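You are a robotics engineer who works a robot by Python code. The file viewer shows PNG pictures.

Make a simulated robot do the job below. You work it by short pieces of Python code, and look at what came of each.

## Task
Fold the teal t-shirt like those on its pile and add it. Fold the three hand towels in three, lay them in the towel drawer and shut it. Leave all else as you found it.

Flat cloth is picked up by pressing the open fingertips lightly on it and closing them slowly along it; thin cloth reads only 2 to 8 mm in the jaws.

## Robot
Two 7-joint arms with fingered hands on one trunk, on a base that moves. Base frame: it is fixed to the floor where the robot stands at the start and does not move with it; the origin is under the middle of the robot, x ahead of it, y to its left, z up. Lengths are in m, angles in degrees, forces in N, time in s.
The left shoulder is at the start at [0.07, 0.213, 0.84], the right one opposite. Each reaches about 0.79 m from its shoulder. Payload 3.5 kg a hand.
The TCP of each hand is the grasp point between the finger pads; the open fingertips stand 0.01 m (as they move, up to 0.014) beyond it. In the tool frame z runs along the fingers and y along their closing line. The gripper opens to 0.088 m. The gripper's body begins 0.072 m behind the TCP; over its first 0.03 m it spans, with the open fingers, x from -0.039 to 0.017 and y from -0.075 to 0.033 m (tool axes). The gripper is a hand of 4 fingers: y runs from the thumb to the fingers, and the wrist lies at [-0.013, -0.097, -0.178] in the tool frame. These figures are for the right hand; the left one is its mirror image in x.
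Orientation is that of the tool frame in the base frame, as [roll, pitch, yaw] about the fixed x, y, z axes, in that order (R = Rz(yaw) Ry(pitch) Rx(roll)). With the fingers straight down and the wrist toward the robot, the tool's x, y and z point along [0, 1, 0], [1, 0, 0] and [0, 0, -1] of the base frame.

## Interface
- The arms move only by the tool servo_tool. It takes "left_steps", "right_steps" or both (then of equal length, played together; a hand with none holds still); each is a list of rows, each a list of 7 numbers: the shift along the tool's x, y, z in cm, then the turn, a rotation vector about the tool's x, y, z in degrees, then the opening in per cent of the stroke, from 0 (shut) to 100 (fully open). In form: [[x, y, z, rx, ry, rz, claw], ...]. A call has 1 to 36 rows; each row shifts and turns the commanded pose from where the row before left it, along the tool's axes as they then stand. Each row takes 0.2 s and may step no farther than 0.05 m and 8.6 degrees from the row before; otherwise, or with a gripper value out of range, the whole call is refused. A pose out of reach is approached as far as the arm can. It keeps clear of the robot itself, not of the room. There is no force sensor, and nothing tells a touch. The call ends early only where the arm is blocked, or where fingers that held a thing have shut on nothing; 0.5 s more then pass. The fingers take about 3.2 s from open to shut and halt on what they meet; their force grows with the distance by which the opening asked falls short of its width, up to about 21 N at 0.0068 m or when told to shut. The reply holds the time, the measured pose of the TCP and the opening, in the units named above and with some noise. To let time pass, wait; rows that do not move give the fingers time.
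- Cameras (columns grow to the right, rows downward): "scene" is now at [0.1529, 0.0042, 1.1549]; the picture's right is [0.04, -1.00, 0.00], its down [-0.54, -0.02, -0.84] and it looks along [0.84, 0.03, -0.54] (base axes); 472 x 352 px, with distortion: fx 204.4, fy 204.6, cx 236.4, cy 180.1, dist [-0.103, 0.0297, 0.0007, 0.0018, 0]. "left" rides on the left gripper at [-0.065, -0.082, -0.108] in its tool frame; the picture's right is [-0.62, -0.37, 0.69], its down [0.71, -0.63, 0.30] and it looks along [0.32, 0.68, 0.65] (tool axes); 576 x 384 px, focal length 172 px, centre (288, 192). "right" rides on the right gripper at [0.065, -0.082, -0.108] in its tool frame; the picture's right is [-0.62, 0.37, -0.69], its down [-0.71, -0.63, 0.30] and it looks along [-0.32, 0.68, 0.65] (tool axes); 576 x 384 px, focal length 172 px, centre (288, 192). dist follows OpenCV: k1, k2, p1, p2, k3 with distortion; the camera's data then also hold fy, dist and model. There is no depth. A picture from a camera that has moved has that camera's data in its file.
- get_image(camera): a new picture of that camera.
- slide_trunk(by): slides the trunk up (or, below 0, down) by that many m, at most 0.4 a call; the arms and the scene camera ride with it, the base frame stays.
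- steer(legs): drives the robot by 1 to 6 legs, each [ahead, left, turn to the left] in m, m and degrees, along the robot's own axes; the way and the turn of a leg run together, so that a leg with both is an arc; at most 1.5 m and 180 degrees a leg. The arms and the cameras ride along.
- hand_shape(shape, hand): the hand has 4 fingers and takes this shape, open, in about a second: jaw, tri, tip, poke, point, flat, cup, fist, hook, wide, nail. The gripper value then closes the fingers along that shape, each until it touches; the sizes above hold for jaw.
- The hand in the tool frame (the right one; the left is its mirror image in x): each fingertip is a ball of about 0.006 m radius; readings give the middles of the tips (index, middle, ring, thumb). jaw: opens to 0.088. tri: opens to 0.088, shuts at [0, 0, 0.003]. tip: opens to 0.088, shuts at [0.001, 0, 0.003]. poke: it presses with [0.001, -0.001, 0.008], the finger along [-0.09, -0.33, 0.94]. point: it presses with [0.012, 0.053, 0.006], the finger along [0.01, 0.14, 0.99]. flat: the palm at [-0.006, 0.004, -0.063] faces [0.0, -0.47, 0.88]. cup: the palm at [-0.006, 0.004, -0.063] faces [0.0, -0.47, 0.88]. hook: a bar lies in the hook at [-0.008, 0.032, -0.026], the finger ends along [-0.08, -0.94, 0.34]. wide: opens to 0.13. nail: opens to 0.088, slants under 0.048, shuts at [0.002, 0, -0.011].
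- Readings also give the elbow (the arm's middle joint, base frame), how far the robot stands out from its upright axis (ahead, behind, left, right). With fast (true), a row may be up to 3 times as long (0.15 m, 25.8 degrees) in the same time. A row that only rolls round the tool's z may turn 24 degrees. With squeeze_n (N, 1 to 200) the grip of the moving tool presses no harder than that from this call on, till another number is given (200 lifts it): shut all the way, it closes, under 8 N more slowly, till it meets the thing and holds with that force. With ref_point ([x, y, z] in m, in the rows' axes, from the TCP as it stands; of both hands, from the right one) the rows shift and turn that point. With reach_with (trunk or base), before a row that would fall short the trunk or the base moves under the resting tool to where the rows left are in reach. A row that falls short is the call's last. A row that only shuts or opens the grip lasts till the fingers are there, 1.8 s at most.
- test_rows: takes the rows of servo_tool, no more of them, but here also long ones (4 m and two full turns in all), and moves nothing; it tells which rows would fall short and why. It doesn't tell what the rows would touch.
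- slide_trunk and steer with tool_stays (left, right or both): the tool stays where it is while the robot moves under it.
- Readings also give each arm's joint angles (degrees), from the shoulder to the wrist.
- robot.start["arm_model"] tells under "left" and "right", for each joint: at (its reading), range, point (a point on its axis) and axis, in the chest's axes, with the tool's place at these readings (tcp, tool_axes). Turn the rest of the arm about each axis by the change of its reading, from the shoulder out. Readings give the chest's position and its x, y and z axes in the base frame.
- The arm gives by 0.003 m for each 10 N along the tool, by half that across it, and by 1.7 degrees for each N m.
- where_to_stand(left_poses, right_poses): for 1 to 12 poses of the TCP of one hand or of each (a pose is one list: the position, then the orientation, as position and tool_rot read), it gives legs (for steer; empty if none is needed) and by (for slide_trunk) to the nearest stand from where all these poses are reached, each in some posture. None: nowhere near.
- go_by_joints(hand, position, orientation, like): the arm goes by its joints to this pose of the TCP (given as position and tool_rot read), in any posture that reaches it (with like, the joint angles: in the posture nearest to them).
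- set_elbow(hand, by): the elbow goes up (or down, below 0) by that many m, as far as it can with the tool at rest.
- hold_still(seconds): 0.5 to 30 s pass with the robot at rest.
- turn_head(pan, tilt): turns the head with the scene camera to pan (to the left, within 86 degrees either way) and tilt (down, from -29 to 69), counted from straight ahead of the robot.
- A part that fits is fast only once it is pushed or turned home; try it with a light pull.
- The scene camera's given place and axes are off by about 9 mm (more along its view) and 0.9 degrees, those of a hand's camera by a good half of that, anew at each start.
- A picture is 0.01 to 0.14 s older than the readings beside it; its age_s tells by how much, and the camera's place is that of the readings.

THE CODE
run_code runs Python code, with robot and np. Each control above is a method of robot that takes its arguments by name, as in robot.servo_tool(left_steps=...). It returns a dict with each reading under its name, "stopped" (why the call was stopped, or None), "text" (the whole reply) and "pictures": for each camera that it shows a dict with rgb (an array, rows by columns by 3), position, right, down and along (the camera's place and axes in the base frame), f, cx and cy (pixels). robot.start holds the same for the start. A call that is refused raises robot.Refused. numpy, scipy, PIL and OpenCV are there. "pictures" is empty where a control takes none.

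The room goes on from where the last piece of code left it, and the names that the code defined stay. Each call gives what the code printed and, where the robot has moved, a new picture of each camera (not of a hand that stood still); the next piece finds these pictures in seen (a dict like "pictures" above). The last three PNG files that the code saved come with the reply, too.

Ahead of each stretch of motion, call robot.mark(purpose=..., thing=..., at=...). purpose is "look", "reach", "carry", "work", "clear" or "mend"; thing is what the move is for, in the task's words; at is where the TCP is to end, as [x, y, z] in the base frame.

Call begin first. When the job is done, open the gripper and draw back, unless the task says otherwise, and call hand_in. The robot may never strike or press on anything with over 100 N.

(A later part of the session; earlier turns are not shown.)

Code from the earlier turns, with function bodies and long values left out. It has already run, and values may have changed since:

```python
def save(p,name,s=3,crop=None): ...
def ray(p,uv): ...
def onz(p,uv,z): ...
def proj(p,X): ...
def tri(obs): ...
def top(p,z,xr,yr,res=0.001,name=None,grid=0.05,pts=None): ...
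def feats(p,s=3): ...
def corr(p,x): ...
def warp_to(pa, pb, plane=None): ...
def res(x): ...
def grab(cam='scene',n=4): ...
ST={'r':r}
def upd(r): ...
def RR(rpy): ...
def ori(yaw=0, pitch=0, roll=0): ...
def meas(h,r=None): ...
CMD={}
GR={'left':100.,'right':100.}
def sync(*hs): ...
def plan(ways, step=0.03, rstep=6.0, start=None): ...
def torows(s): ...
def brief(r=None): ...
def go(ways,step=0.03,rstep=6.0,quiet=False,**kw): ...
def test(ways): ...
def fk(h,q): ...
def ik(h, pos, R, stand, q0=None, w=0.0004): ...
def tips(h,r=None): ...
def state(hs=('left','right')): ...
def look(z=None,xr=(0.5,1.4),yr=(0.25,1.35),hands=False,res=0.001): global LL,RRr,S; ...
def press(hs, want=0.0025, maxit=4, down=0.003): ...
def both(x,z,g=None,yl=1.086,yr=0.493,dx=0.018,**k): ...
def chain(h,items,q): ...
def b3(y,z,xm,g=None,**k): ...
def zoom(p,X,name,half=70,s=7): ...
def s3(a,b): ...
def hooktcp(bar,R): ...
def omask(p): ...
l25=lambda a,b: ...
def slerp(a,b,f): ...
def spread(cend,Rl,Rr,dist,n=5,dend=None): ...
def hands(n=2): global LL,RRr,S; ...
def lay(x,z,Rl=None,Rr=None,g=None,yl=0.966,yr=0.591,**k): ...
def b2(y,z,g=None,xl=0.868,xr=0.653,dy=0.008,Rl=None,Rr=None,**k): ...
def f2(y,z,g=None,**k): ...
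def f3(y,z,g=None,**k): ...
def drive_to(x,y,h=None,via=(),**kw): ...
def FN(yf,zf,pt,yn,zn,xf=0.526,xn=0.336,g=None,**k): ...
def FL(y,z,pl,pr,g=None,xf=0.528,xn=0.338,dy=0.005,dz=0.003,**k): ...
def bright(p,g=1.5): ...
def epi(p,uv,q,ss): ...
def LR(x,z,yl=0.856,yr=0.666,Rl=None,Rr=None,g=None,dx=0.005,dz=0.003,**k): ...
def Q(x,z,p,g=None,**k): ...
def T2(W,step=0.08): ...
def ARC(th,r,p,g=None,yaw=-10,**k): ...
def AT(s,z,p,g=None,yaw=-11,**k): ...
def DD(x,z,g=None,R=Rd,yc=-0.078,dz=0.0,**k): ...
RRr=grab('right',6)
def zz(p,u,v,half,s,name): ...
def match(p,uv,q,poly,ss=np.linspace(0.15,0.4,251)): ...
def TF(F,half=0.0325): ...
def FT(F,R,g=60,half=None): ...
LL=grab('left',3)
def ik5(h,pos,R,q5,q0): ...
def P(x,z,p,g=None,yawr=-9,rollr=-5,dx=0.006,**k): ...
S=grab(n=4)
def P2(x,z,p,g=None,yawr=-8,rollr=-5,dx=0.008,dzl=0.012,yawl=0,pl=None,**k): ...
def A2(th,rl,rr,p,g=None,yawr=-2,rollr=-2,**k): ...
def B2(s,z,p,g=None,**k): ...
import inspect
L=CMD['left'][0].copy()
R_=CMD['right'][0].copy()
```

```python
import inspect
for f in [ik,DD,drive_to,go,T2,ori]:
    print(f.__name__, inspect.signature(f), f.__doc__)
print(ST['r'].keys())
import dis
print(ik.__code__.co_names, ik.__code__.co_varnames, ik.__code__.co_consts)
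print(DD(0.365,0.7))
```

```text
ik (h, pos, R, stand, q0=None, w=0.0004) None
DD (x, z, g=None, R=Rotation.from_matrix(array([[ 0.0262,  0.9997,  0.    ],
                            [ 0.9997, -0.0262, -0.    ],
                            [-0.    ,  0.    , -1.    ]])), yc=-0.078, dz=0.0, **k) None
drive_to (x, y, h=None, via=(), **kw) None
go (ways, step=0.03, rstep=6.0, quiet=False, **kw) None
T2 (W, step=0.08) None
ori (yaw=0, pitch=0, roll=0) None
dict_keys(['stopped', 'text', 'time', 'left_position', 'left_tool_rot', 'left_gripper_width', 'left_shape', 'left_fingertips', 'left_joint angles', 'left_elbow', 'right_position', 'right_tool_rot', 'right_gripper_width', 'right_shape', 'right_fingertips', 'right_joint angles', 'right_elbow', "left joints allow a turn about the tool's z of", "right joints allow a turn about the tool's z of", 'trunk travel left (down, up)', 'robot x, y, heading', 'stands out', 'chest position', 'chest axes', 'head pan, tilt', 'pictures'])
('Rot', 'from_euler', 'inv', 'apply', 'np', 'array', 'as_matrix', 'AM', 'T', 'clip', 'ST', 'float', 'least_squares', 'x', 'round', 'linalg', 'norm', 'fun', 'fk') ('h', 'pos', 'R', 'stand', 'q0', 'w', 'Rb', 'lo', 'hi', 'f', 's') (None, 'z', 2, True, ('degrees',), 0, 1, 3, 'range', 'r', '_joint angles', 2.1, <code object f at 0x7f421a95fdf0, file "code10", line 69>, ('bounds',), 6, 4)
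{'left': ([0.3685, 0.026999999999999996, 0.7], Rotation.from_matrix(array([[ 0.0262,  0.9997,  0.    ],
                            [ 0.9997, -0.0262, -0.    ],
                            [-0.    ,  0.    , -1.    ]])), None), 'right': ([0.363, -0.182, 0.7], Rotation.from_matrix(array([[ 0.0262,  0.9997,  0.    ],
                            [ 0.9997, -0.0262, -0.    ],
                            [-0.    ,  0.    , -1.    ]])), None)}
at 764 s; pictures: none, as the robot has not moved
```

```python
for bx in [-0.08,-0.04,0.0]:
  for cz in [1.226]:
    print('base',bx,cz)
    for h,y in [('left',0.027),('right',-0.182)]:
        q0=None
        for x,z,p in [(bx+0.43,0.90,0),(0.365,0.78,-5),(0.365,0.65,-10),(0.365,0.65,0)]:
            out=ik(h,np.array([x,y,z]),ori(-1.5,p,0),(bx,-0.08,-1.4,cz),q0)
            print('  ',h,round(x,3),z,p,out)
print(ori(0,-10,0).as_matrix())
print(ST['r']['stands out'], ST['r']['trunk travel left (down, up)'])
```

```text
base -0.08 1.226
   left 0.35 0.9 0 (array([114.,  12.,  37., 126.,  46.,  41.,  14.]), 0.0, array([0.27, 0.17, 1.33]))
   left 0.365 0.78 -5 (array([ 94.,  12.,  33., 105.,  31.,  40.,  -5.]), 0.0, array([0.29, 0.17, 1.22]))
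   left 0.365 0.65 -10 (array([ 73.,   6.,  28.,  75.,  19.,  30., -15.]), 0.0, array([0.27, 0.14, 1.12]))
   left 0.365 0.65 0 (array([ 71.,   4.,  24.,  78.,  14.,  44., -12.]), 0.0, array([0.26, 0.13, 1.11]))
   right 0.35 0.9 0 (array([120.,  -3.,  30., 124.,  38.,  35.,  24.]), 0.0, array([ 0.25, -0.27,  1.35]))
   right 0.365 0.78 -5 (array([ 98.,  -2.,  25., 102.,  29.,  35.,   9.]), 0.0, array([ 0.28, -0.28,  1.24]))
   right 0.365 0.65 -10 (array([74., -4., 20., 72., 20., 25., -2.]), 0.0, array([ 0.26, -0.27,  1.12]))
   right 0.365 0.65 0 (array([72., -5., 19., 75., 20., 40., -0.]), 0.0, array([ 0.25, -0.27,  1.11]))
base -0.04 1.226
   left 0.39 0.9 0 (array([114.,  12.,  37., 126.,  46.,  41.,  14.]), 0.0, array([0.31, 0.17, 1.33]))
   left 0.365 0.78 -5 (array([ 93.,  12.,  33., 112.,  36.,  47.,   1.]), 0.0, array([0.33, 0.17, 1.22]))
   left 0.365 0.65 -10 (array([ 73.,   6.,  28.,  83.,  19.,  37., -12.]), 0.0, array([0.31, 0.14, 1.12]))
   left 0.365 0.65 0 (array([71.,  4., 23., 85., 15., 51., -9.]), 0.0, array([0.3 , 0.13, 1.1 ]))
   right 0.39 0.9 0 (array([120.,  -3.,  30., 124.,  38.,  35.,  24.]), 0.0, array([ 0.29, -0.27,  1.35]))
   right 0.365 0.78 -5 (array([ 97.,  -3.,  26., 109.,  34.,  41.,  15.]), 0.0, array([ 0.32, -0.28,  1.24]))
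   right 0.365 0.65 -10 (array([75., -4., 21., 80., 21., 33.,  1.]), 0.0, array([ 0.3 , -0.27,  1.12]))
   right 0.365 0.65 0 (array([71., -4., 20., 82., 22., 48.,  3.]), 0.0, array([ 0.29, -0.27,  1.11]))
base 0.0 1.226
   left 0.43 0.9 0 (array([114.,  12.,  37., 126.,  46.,  41.,  14.]), 0.0, array([0.35, 0.17, 1.33]))
   left 0.365 0.78 -5 (array([ 90.,  10.,  35., 118.,  43.,  54.,  10.]), 0.0, array([0.37, 0.16, 1.21]))
   left 0.365 0.65 -10 (array([72.,  6., 27., 90., 20., 44., -9.]), 0.0, array([0.35, 0.14, 1.11]))
   left 0.365 0.65 0 (array([69.,  3., 23., 91., 18., 58., -6.]), 0.0, array([0.34, 0.13, 1.1 ]))
   right 0.43 0.9 0 (array([120.,  -3.,  30., 124.,  38.,  35.,  24.]), 0.0, array([ 0.33, -0.27,  1.35]))
   right 0.365 0.78 -5 (array([ 95.,  -5.,  27., 116.,  41.,  48.,  24.]), 0.0, array([ 0.36, -0.26,  1.23]))
   right 0.365 0.65 -10 (array([74., -4., 21., 87., 23., 40.,  4.]), 0.0, array([ 0.34, -0.27,  1.12]))
   right 0.365 0.65 0 (array([70., -4., 22., 88., 26., 55.,  5.]), 0.0, array([ 0.33, -0.27,  1.1 ]))
[[ 0.      0.9848 -0.1736]
 [ 1.     -0.      0.    ]
 [-0.     -0.1736 -0.9848]]
[0.63, 0.26, 0.32, 0.27] [-0.789, 0.051]
at 764 s; pictures: none, as the robot has not moved
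```

```python
Rn=ori(-2.2,0,0)
c=np.array([0.363,0.760])+0.43*np.array([np.cos(np.radians(-2.2)),np.sin(np.radians(-2.2))])
d=0.1045*np.array([np.sin(np.radians(2.2)),np.cos(np.radians(2.2))])
W=[dict(left=(np.array([0.90,0.853,0.885]),ori(-1,0,0),0),right=(np.array([0.898,0.644,0.885]),ori(-1,0,0),0),step=0.02),
   dict(left=(np.r_[c+d,0.89],Rn,0),right=(np.r_[c-d,0.89],Rn,0),step=0.025)]
if T2(W):
    r=go(W)
    if not r['stopped']:
        r=drive_to(-0.04,-0.068,-1.4,via=[(0.0,0.56,-1.4)])
        upd(robot.turn_head(pan=0,tilt=55)); sync()
        brief()
```

```text
every row is in reach
left [0.7981, 0.8479, 0.8896] [-180.0, 0.1, 87.9] w 0.0095 err mm [ 1.4 -0.  -0.4] q [110.6, 10.6, 40.2, 124.3, 50.6, 41.6, 16.1] elb [0.7239, 0.995, 1.309]
right [0.7883, 0.6388, 0.8913] [-179.8, 0.0, 87.9] w 0.0129 err mm [-0.4 -0.3  1.3] q [117.7, -0.1, 29.6, 125.4, 38.7, 39.0, 21.5] elb [0.6968, 0.549, 1.3422]
t 766.2 base [0.3627, 0.7601, -2.2] chest [0.3667, 0.7601, 1.2265] stopped None
legs [[-0.356, -0.211, 0.8], [-0.025, -0.629, 0.0]]
left [0.3828, 0.0297, 0.8896] [-179.9, -0.1, 87.9] w 0.0095 err mm [0. 0. 0.] q [110.6, 10.7, 40.1, 124.4, 50.6, 41.6, 16.1] elb [0.31, 0.1789, 1.309]
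right [0.3736, -0.1797, 0.8907] [-180.0, 0.0, 87.9] w 0.0129 err mm [0. 0. 0.] q [117.7, -0.3, 29.6, 125.3, 38.9, 39.1, 21.7] elb [0.2831, -0.2672, 1.3411]
t 771.9 base [-0.0528, -0.0579, -2.3] chest [-0.048, -0.0596, 1.2263] stopped None
left [0.3825, 0.0317, 0.89] [-179.9, 0.1, 87.9] w 0.0095 err mm [0. 0. 0.] q [110.6, 10.6, 40.1, 124.4, 50.7, 41.6, 16.2] elb [0.31, 0.1789, 1.309]
right [0.3734, -0.1776, 0.8909] [-180.0, 0.1, 87.9] w 0.0129 err mm [0. 0. 0.] q [117.7, -0.2, 29.6, 125.4, 38.9, 39.2, 21.7] elb [0.2831, -0.2672, 1.3411]
t 773.1 base [-0.0533, -0.0536, -2.3] chest [-0.048, -0.0563, 1.2264] stopped None
at 773 s; pictures: scene, right, left
```

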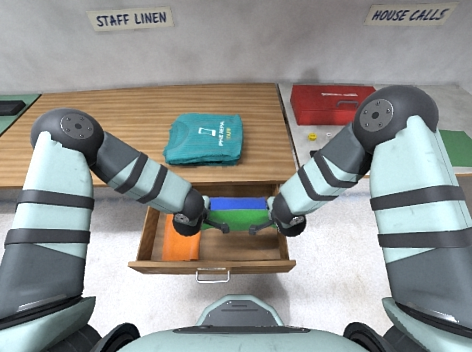

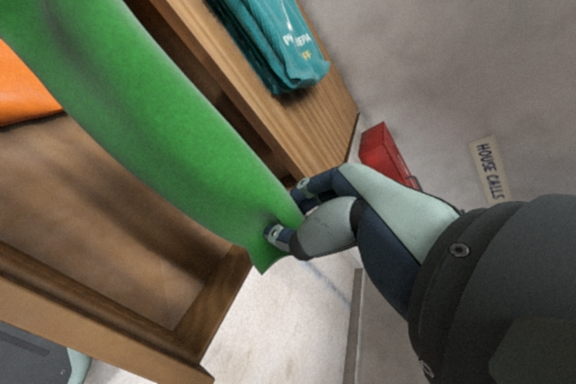

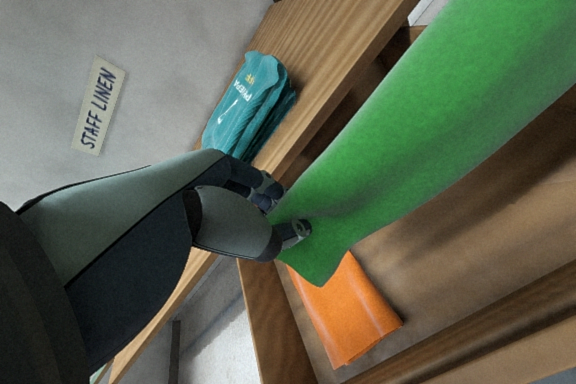

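```python
hands(3)
top(S,0.77,(0.15,0.7),(-0.35,0.4),0.001,'a.png')
top(S,0.64,(0.15,0.7),(-0.35,0.4),0.001,'b.png')
top(LL,0.64,(0.15,0.7),(-0.35,0.4),0.001,'c.png')
```

```text
at 773 s; pictures: a.png, b.png, c.png
```

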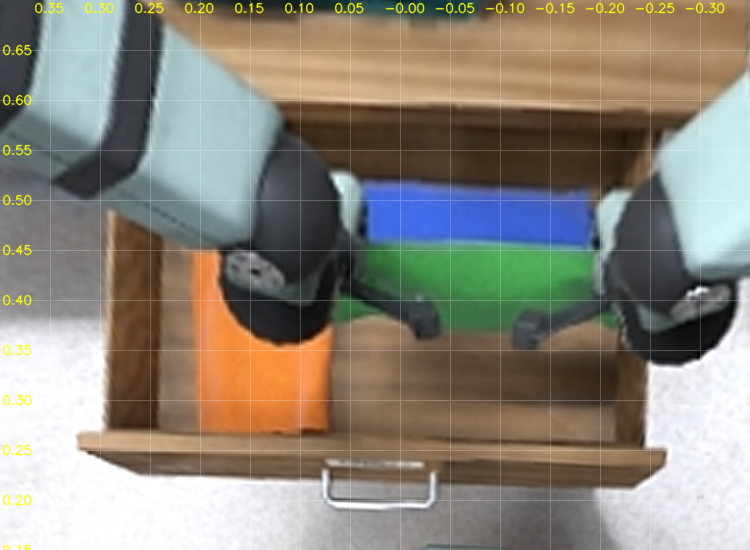

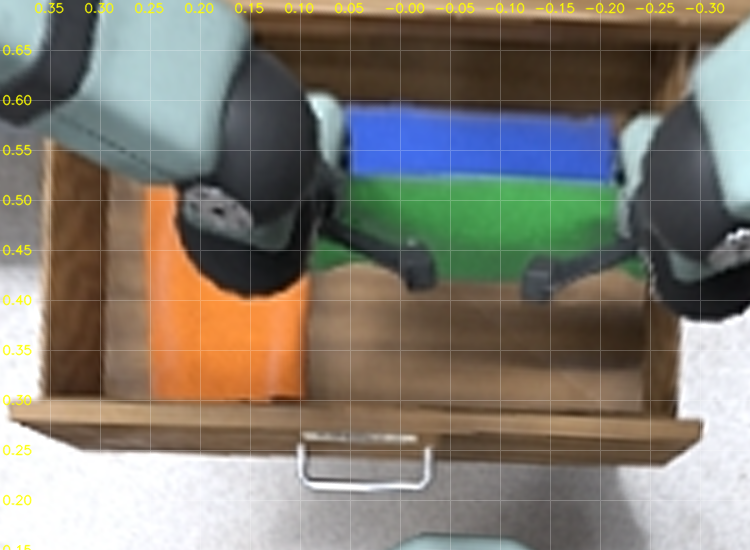

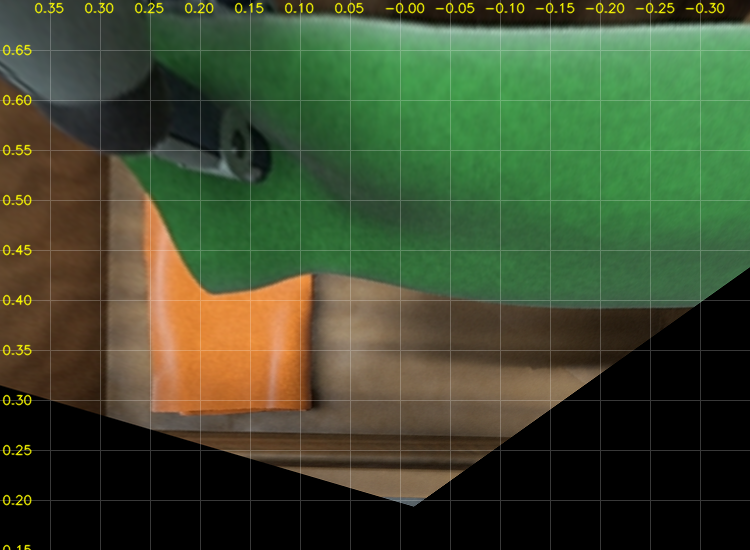

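```python
robot.mark(purpose="carry", thing="green hand towel", at=[0.368,-0.078,0.652])
Rp=ori(-1.5,-7,0)
W=[DD(0.372,0.80,0,R=ori(-1.5,-4,0),step=0.025),DD(0.368,0.70,0,R=Rp,step=0.02)]
if T2(W):
    r=go(W)
hands(2)
top(S,0.64,(0.15,0.7),(-0.35,0.4),0.001,'b.png')
```

```text
every row is in reach
left [0.3727, 0.0265, 0.7] [-173.3, -0.1, 88.6] w 0.009 err mm [ 1.2 -0.5  0. ] q [81.4, 3.8, 29.0, 92.3, 27.4, 41.0, -2.5] elb [0.3142, 0.1479, 1.157]
right [0.3661, -0.1814, 0.7002] [-173.2, -0.2, 88.7] w 0.0092 err mm [0.1 0.6 0.2] q [85.2, -3.2, 17.4, 93.4, 19.7, 38.4, 4.1] elb [0.3011, -0.258, 1.174]
t 776.1 base [-0.0533, -0.0536, -2.3] chest [-0.0479, -0.0563, 1.2263] stopped None
at 777 s; pictures: scene, right, left, s.png, h.png, b.png
```

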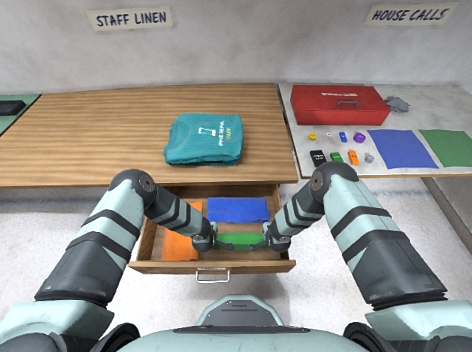

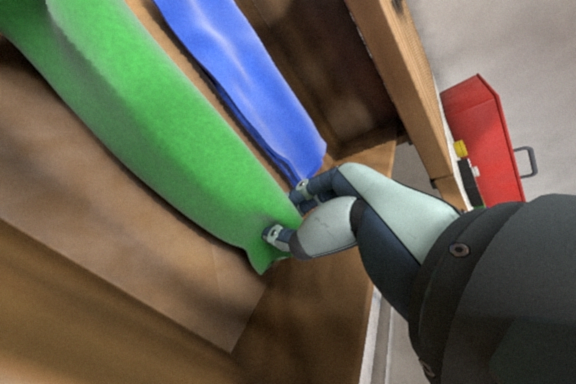

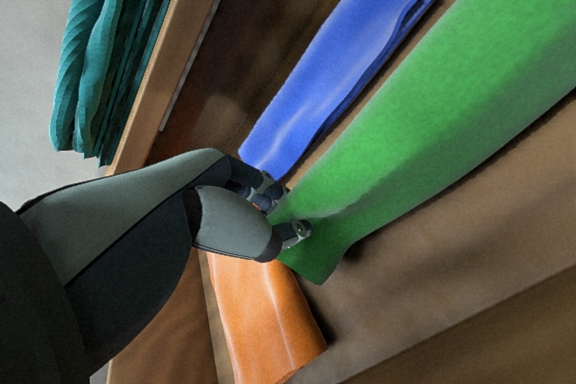

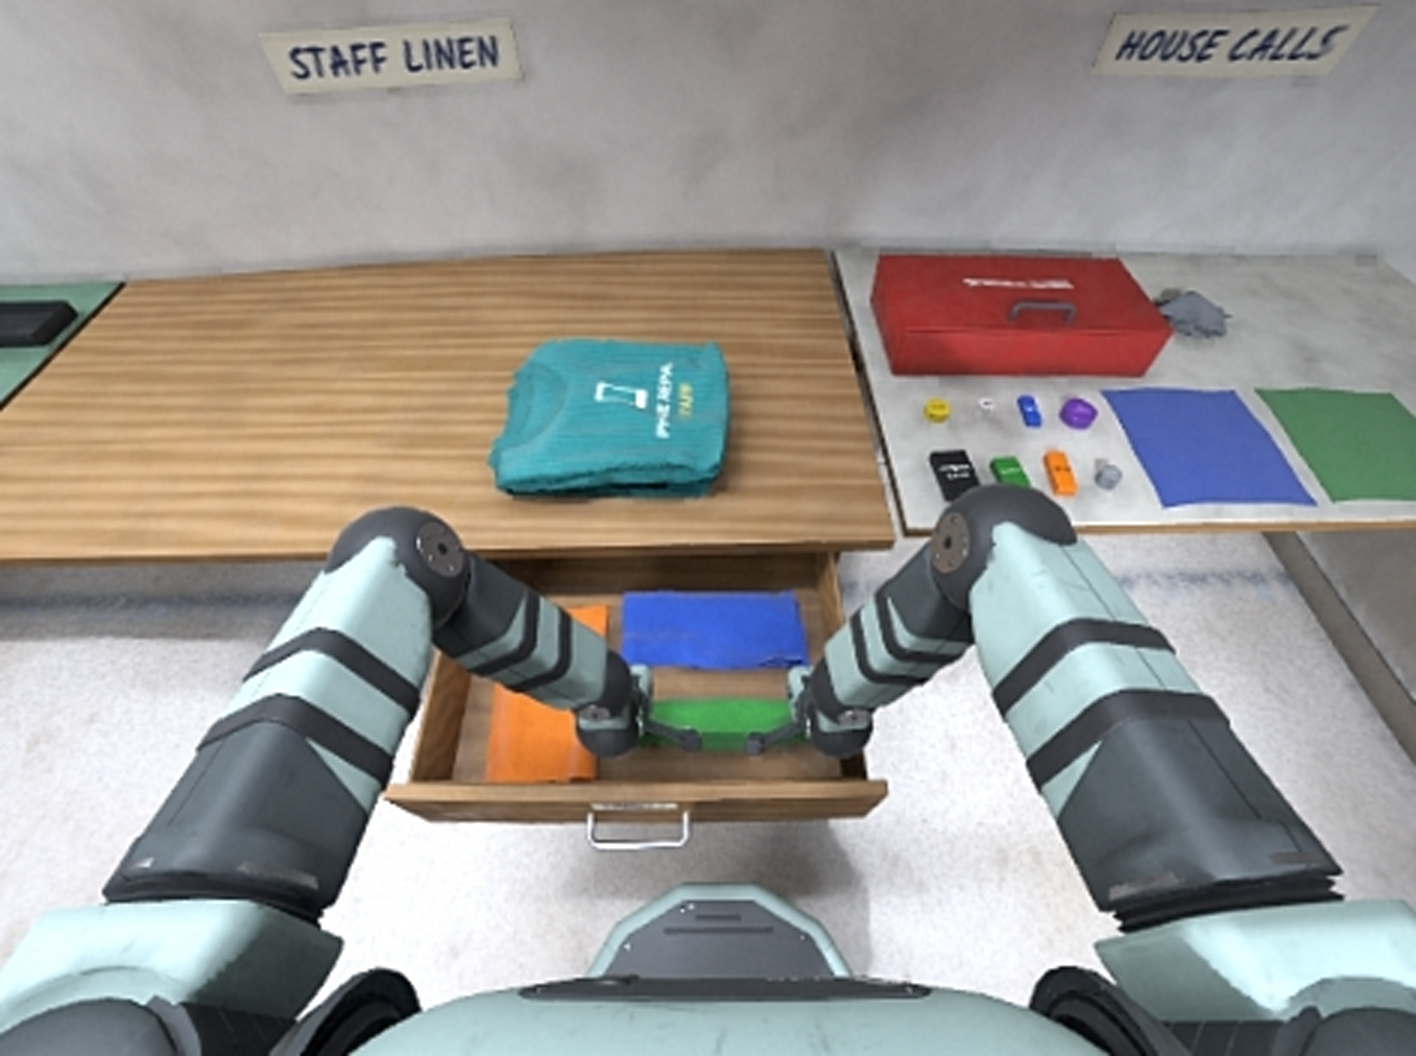

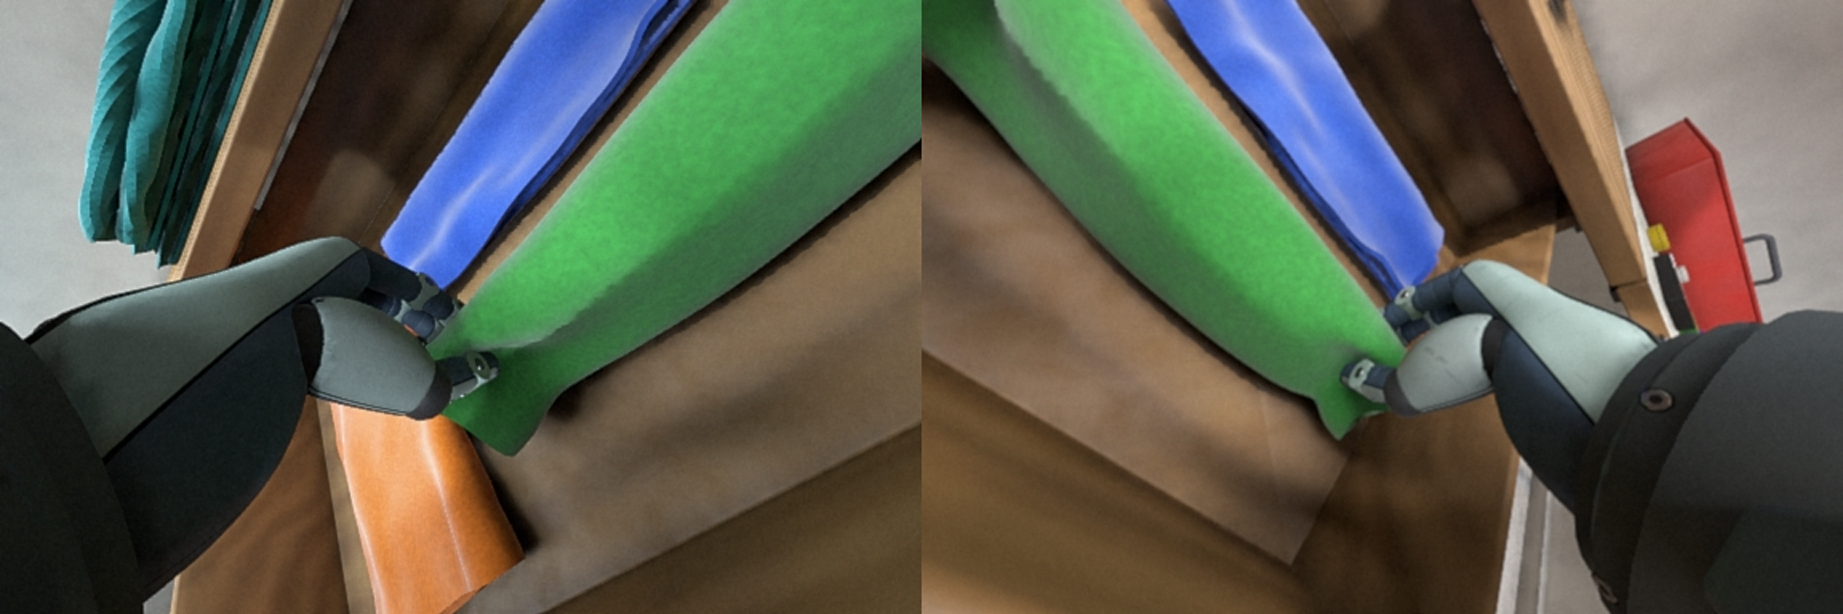

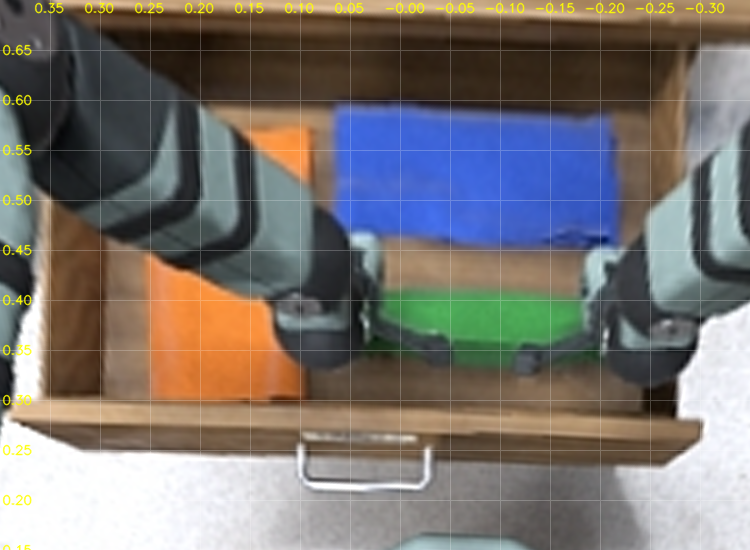

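```python
Rp=ori(-1.5,-4,0)
def D2(x,zl,zr,g,R=Rp,**k):
    w=DD(x,zl,g,R=R,**k)
    p=list(w['right'][0]); p[2]=zr
    w['right']=(p,w['right'][1],w['right'][2])
    return w
W=[D2(0.369,0.665,0.666,0,step=0.012),D2(0.369,0.650,0.652,0,step=0.005)]
r=go(W); state(['left','right'])
```

```text
left [0.3748, 0.0253, 0.6563] [-176.5, 0.1, 88.4] w 0.0087 err mm [ 2.3 -1.7  6.3] q [73.0, 0.8, 25.1, 81.1, 21.1, 42.3, -5.2] elb [0.3001, 0.135, 1.1149]
right [0.3685, -0.1792, 0.6585] [-176.6, -0.3, 88.8] w 0.009 err mm [1.5 2.8 6.5] q [76.0, -4.9, 14.9, 82.5, 16.9, 40.3, 2.5] elb [0.288, -0.2501, 1.129]
t 778.2 base [-0.0533, -0.0536, -2.3] chest [-0.0526, -0.0558, 1.2267] stopped None
left cmd z 0.6500 err [ 2.3 -1.7  6.3] rot [-0.5 -0.1  0.1] tipz [0.6518 0.6522 0.6554 0.6554] w 0.0087
right cmd z 0.6520 err [1.5 2.8 6.5] rot [-0.6  0.3 -0.3] tipz [0.654  0.6549 0.6571 0.6572] w 0.009
at 778 s; pictures: scene, right, left
```

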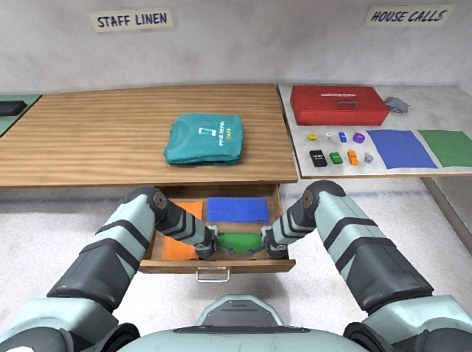

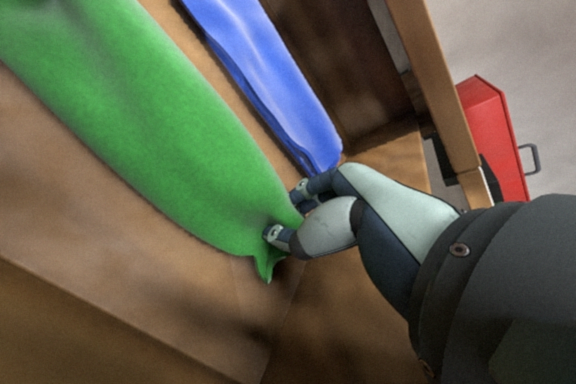

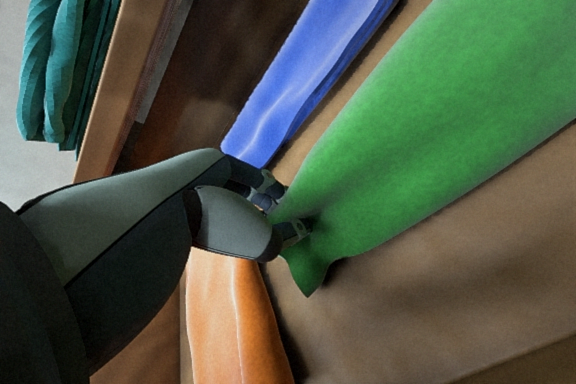

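```python
robot.mark(purpose="work", thing="green hand towel", at=[0.369,-0.078,0.652])
Rq=ori(-1.5,-2,0)
W=[D2(0.369,0.651,0.653,90,R=Rq,n=14),D2(0.369,0.651,0.653,90,R=Rq,n=1)]
r=go(W); state(['left','right'])
```

```text
left [0.3747, 0.0255, 0.653] [-178.1, 0.2, 88.6] w 0.0804 err mm [ 2.2 -1.5  2. ] q [72.1, 0.6, 24.6, 81.3, 20.5, 45.1, -4.8] elb [0.298, 0.1339, 1.1109]
right [0.367, -0.181, 0.6554] [-178.7, -0.2, 88.8] w 0.0804 err mm [0.  1.  2.4] q [74.9, -5.0, 14.6, 83.1, 17.1, 44.2, 3.0] elb [0.286, -0.2501, 1.1231]
t 781.7 base [-0.0533, -0.0536, -2.3] chest [-0.0498, -0.056, 1.2261] stopped None
left cmd z 0.6510 err [ 2.2 -1.5  2. ] rot [-0.1 -0.2 -0.1] tipz [0.6491 0.6481 0.6514 0.6541] w 0.0804
right cmd z 0.6530 err [0.  1.  2.4] rot [-0.7  0.2 -0.3] tipz [0.6523 0.6521 0.6541 0.6552] w 0.0804
at 782 s; pictures: scene, right, left
```

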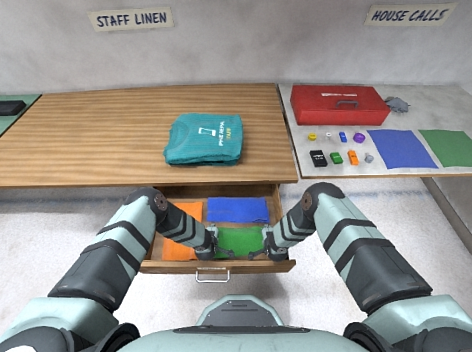

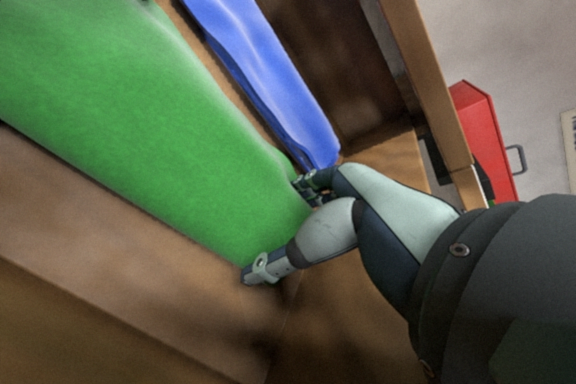

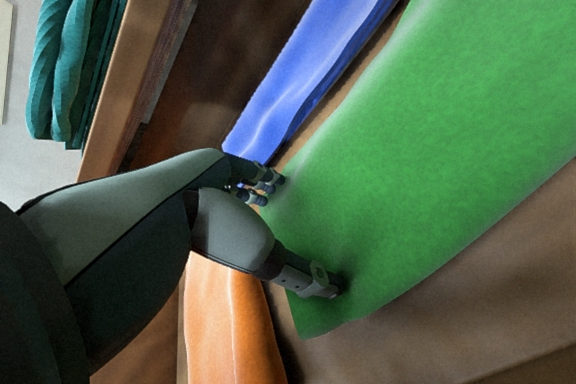

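```python
robot.mark(purpose="clear", thing="green hand towel", at=[0.372,-0.078,0.71])
W=[D2(0.369,0.675,0.677,90,R=Rq,step=0.008),D2(0.372,0.71,0.71,90,R=Rq,step=0.015)]
r=go(W)
hands(3)
top(S,0.645,(0.2,0.65),(-0.3,0.35),0.0008,'b.png')
```

```text
left [0.3763, 0.0257, 0.7103] [-177.9, 0.1, 88.5] w 0.0776 err mm [ 0.8 -1.3  0.3] q [81.8, 3.7, 28.8, 95.0, 28.0, 47.7, -0.9] elb [0.3149, 0.1479, 1.1589]
right [0.3707, -0.1817, 0.7099] [-178.0, -0.2, 88.6] w 0.0795 err mm [ 0.7  0.3 -0.1] q [85.4, -3.2, 17.9, 95.8, 21.5, 45.2, 5.8] elb [0.3012, -0.2579, 1.1759]
t 783.9 base [-0.0533, -0.0536, -2.3] chest [-0.0481, -0.0563, 1.2261] stopped None
at 784 s; pictures: scene, right, left, s.png, h.png, b.png
```

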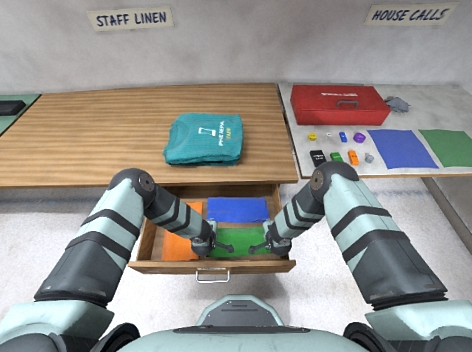

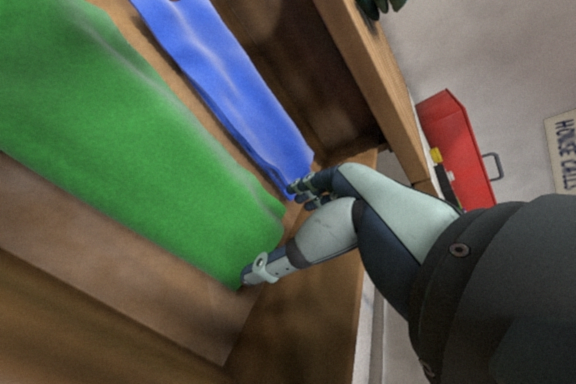

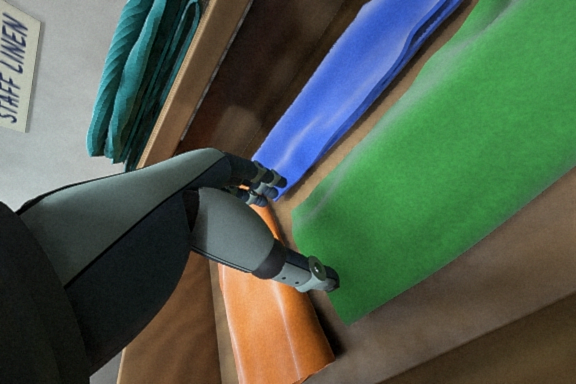

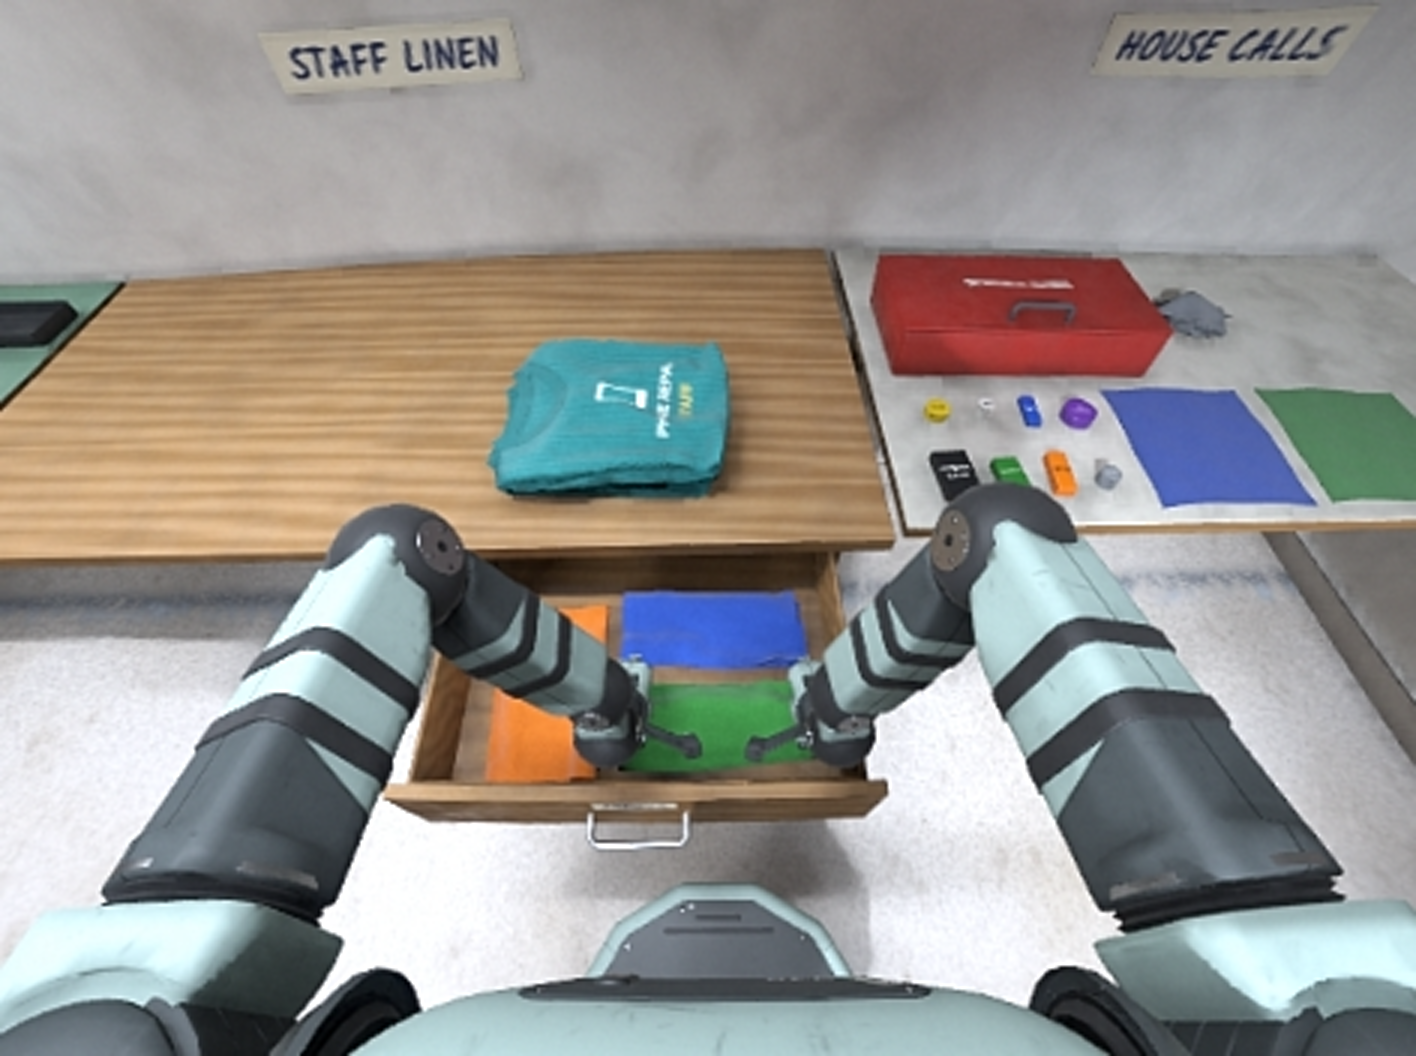

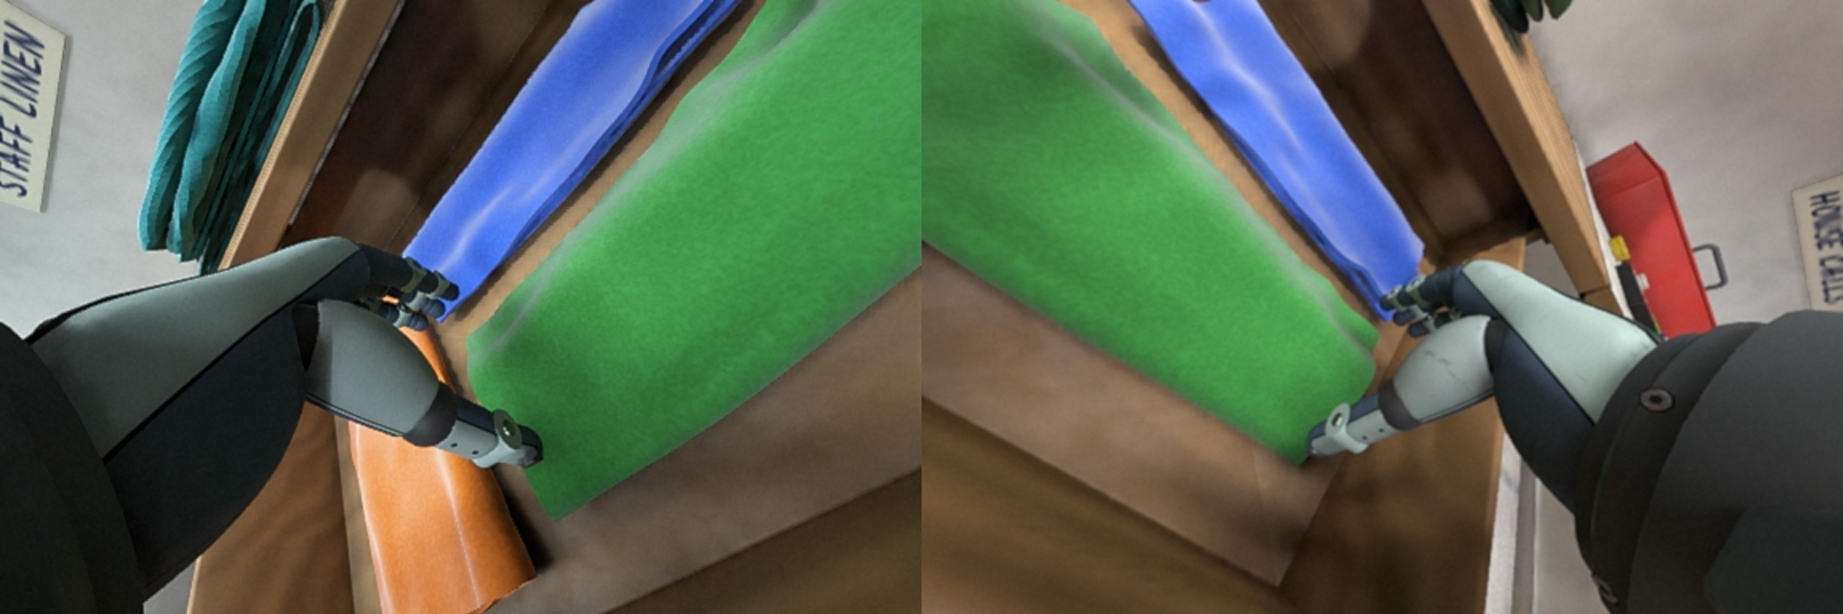

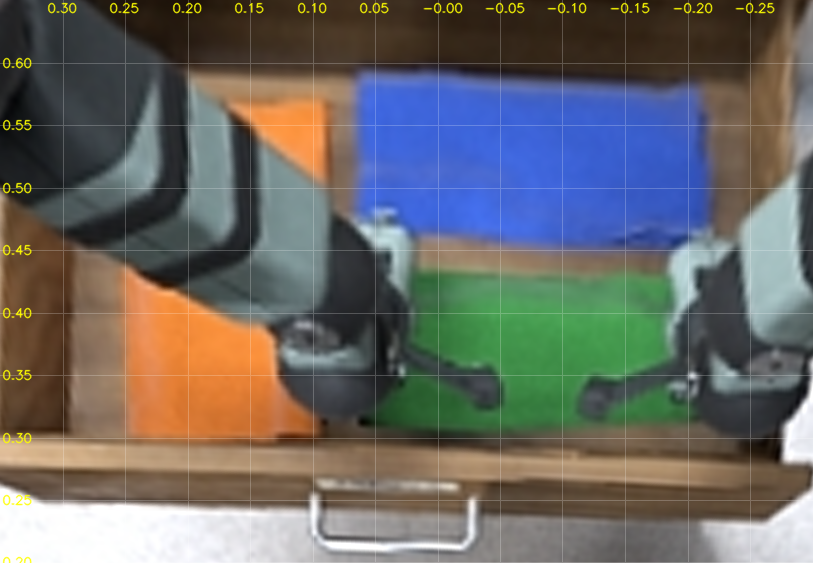

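```python
top(LL,0.645,(0.25,0.5),(-0.28,0.12),0.0005,'a.png')
top(RRr,0.645,(0.25,0.5),(-0.28,0.12),0.0005,'b.png')
import cv2
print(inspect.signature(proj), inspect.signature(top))
```

```text
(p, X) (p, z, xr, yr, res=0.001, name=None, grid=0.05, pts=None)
at 784 s; pictures: a.png, b.png
```

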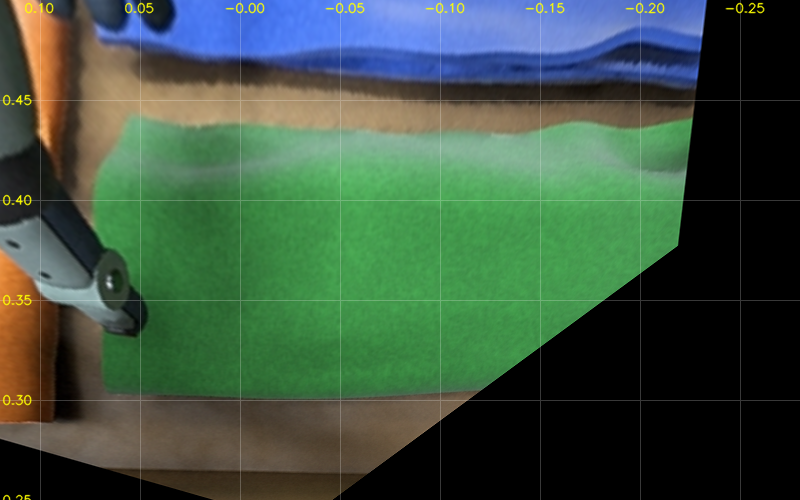

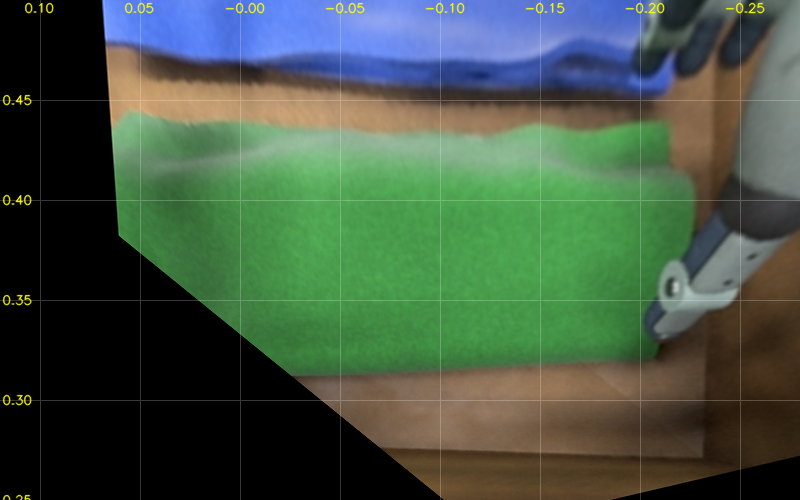

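```python
robot.mark(purpose="work", thing="green hand towel", at=[0.385,-0.078,0.652])
W=[D2(0.383,0.685,0.686,20,R=Rq,n=10),D2(0.383,0.652,0.654,20,R=Rq,step=0.006),D2(0.383,0.652,0.654,20,R=Rq,n=2)]
r=go(W); state(['left','right'])
```

```text
left [0.3881, 0.0252, 0.6546] [-178.2, 0.2, 88.4] w 0.0179 err mm [ 1.6 -1.8  2.6] q [72.6, 0.2, 24.2, 79.1, 19.9, 42.6, -5.4] elb [0.2989, 0.1321, 1.113]
right [0.3837, -0.1815, 0.6591] [-178.4, -0.3, 88.7] w 0.0118 err mm [2.7 0.5 5.1] q [75.8, -4.9, 14.4, 80.8, 16.1, 40.7, 2.1] elb [0.2879, -0.2499, 1.1271]
t 788.0 base [-0.0533, -0.0536, -2.3] chest [-0.0508, -0.0561, 1.2264] stopped None
left cmd z 0.6520 err [ 1.6 -1.8  2.6] rot [-0.2 -0.2  0.1] tipz [0.6507 0.6509 0.6544 0.6531] w 0.0179
right cmd z 0.6540 err [2.7 0.5 5.1] rot [-0.4  0.3 -0.2] tipz [0.6561 0.657  0.6578 0.6566] w 0.0118
at 788 s; pictures: scene, right, left
```

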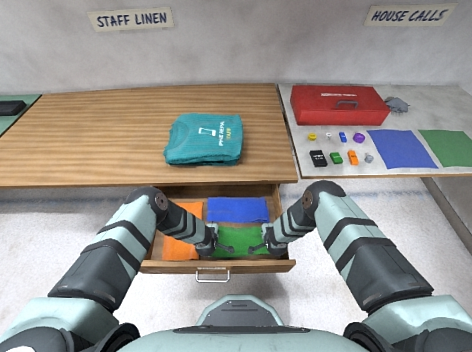

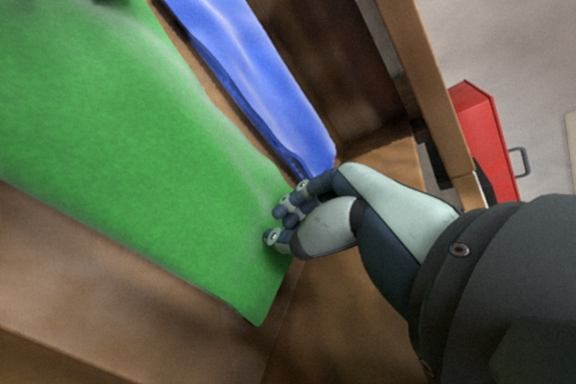

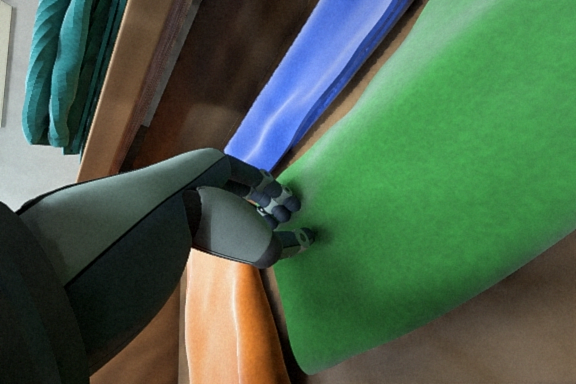

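```python
robot.mark(purpose="clear", thing="green hand towel", at=[0.383,-0.078,0.72])
W=[D2(0.383,0.655,0.658,36,R=Rq,n=3),D2(0.383,0.675,0.677,40,R=Rq,step=0.008),D2(0.383,0.725,0.725,40,R=Rq,step=0.02)]
r=go(W)
hands(3)
top(LL,0.648,(0.25,0.5),(-0.28,0.12),0.0005,'a.png')
top(RRr,0.648,(0.25,0.5),(-0.28,0.12),0.0005,'b.png')
```

```text
left [0.3881, 0.0261, 0.7253] [-177.9, 0.2, 88.5] w 0.0358 err mm [ 1.6 -0.9  0.3] q [84.5, 4.8, 29.8, 96.3, 28.9, 46.1, -1.4] elb [0.3179, 0.1531, 1.173]
right [0.3818, -0.1826, 0.7248] [-178.0, -0.2, 88.7] w 0.0356 err mm [ 0.8 -0.6 -0.2] q [88.5, -2.9, 18.2, 97.2, 21.6, 43.5, 5.8] elb [0.3039, -0.2591, 1.191]
t 790.4 base [-0.0533, -0.0536, -2.3] chest [-0.048, -0.0565, 1.226] stopped None
at 790 s; pictures: scene, right, left, h.png, a.png, b.png
```

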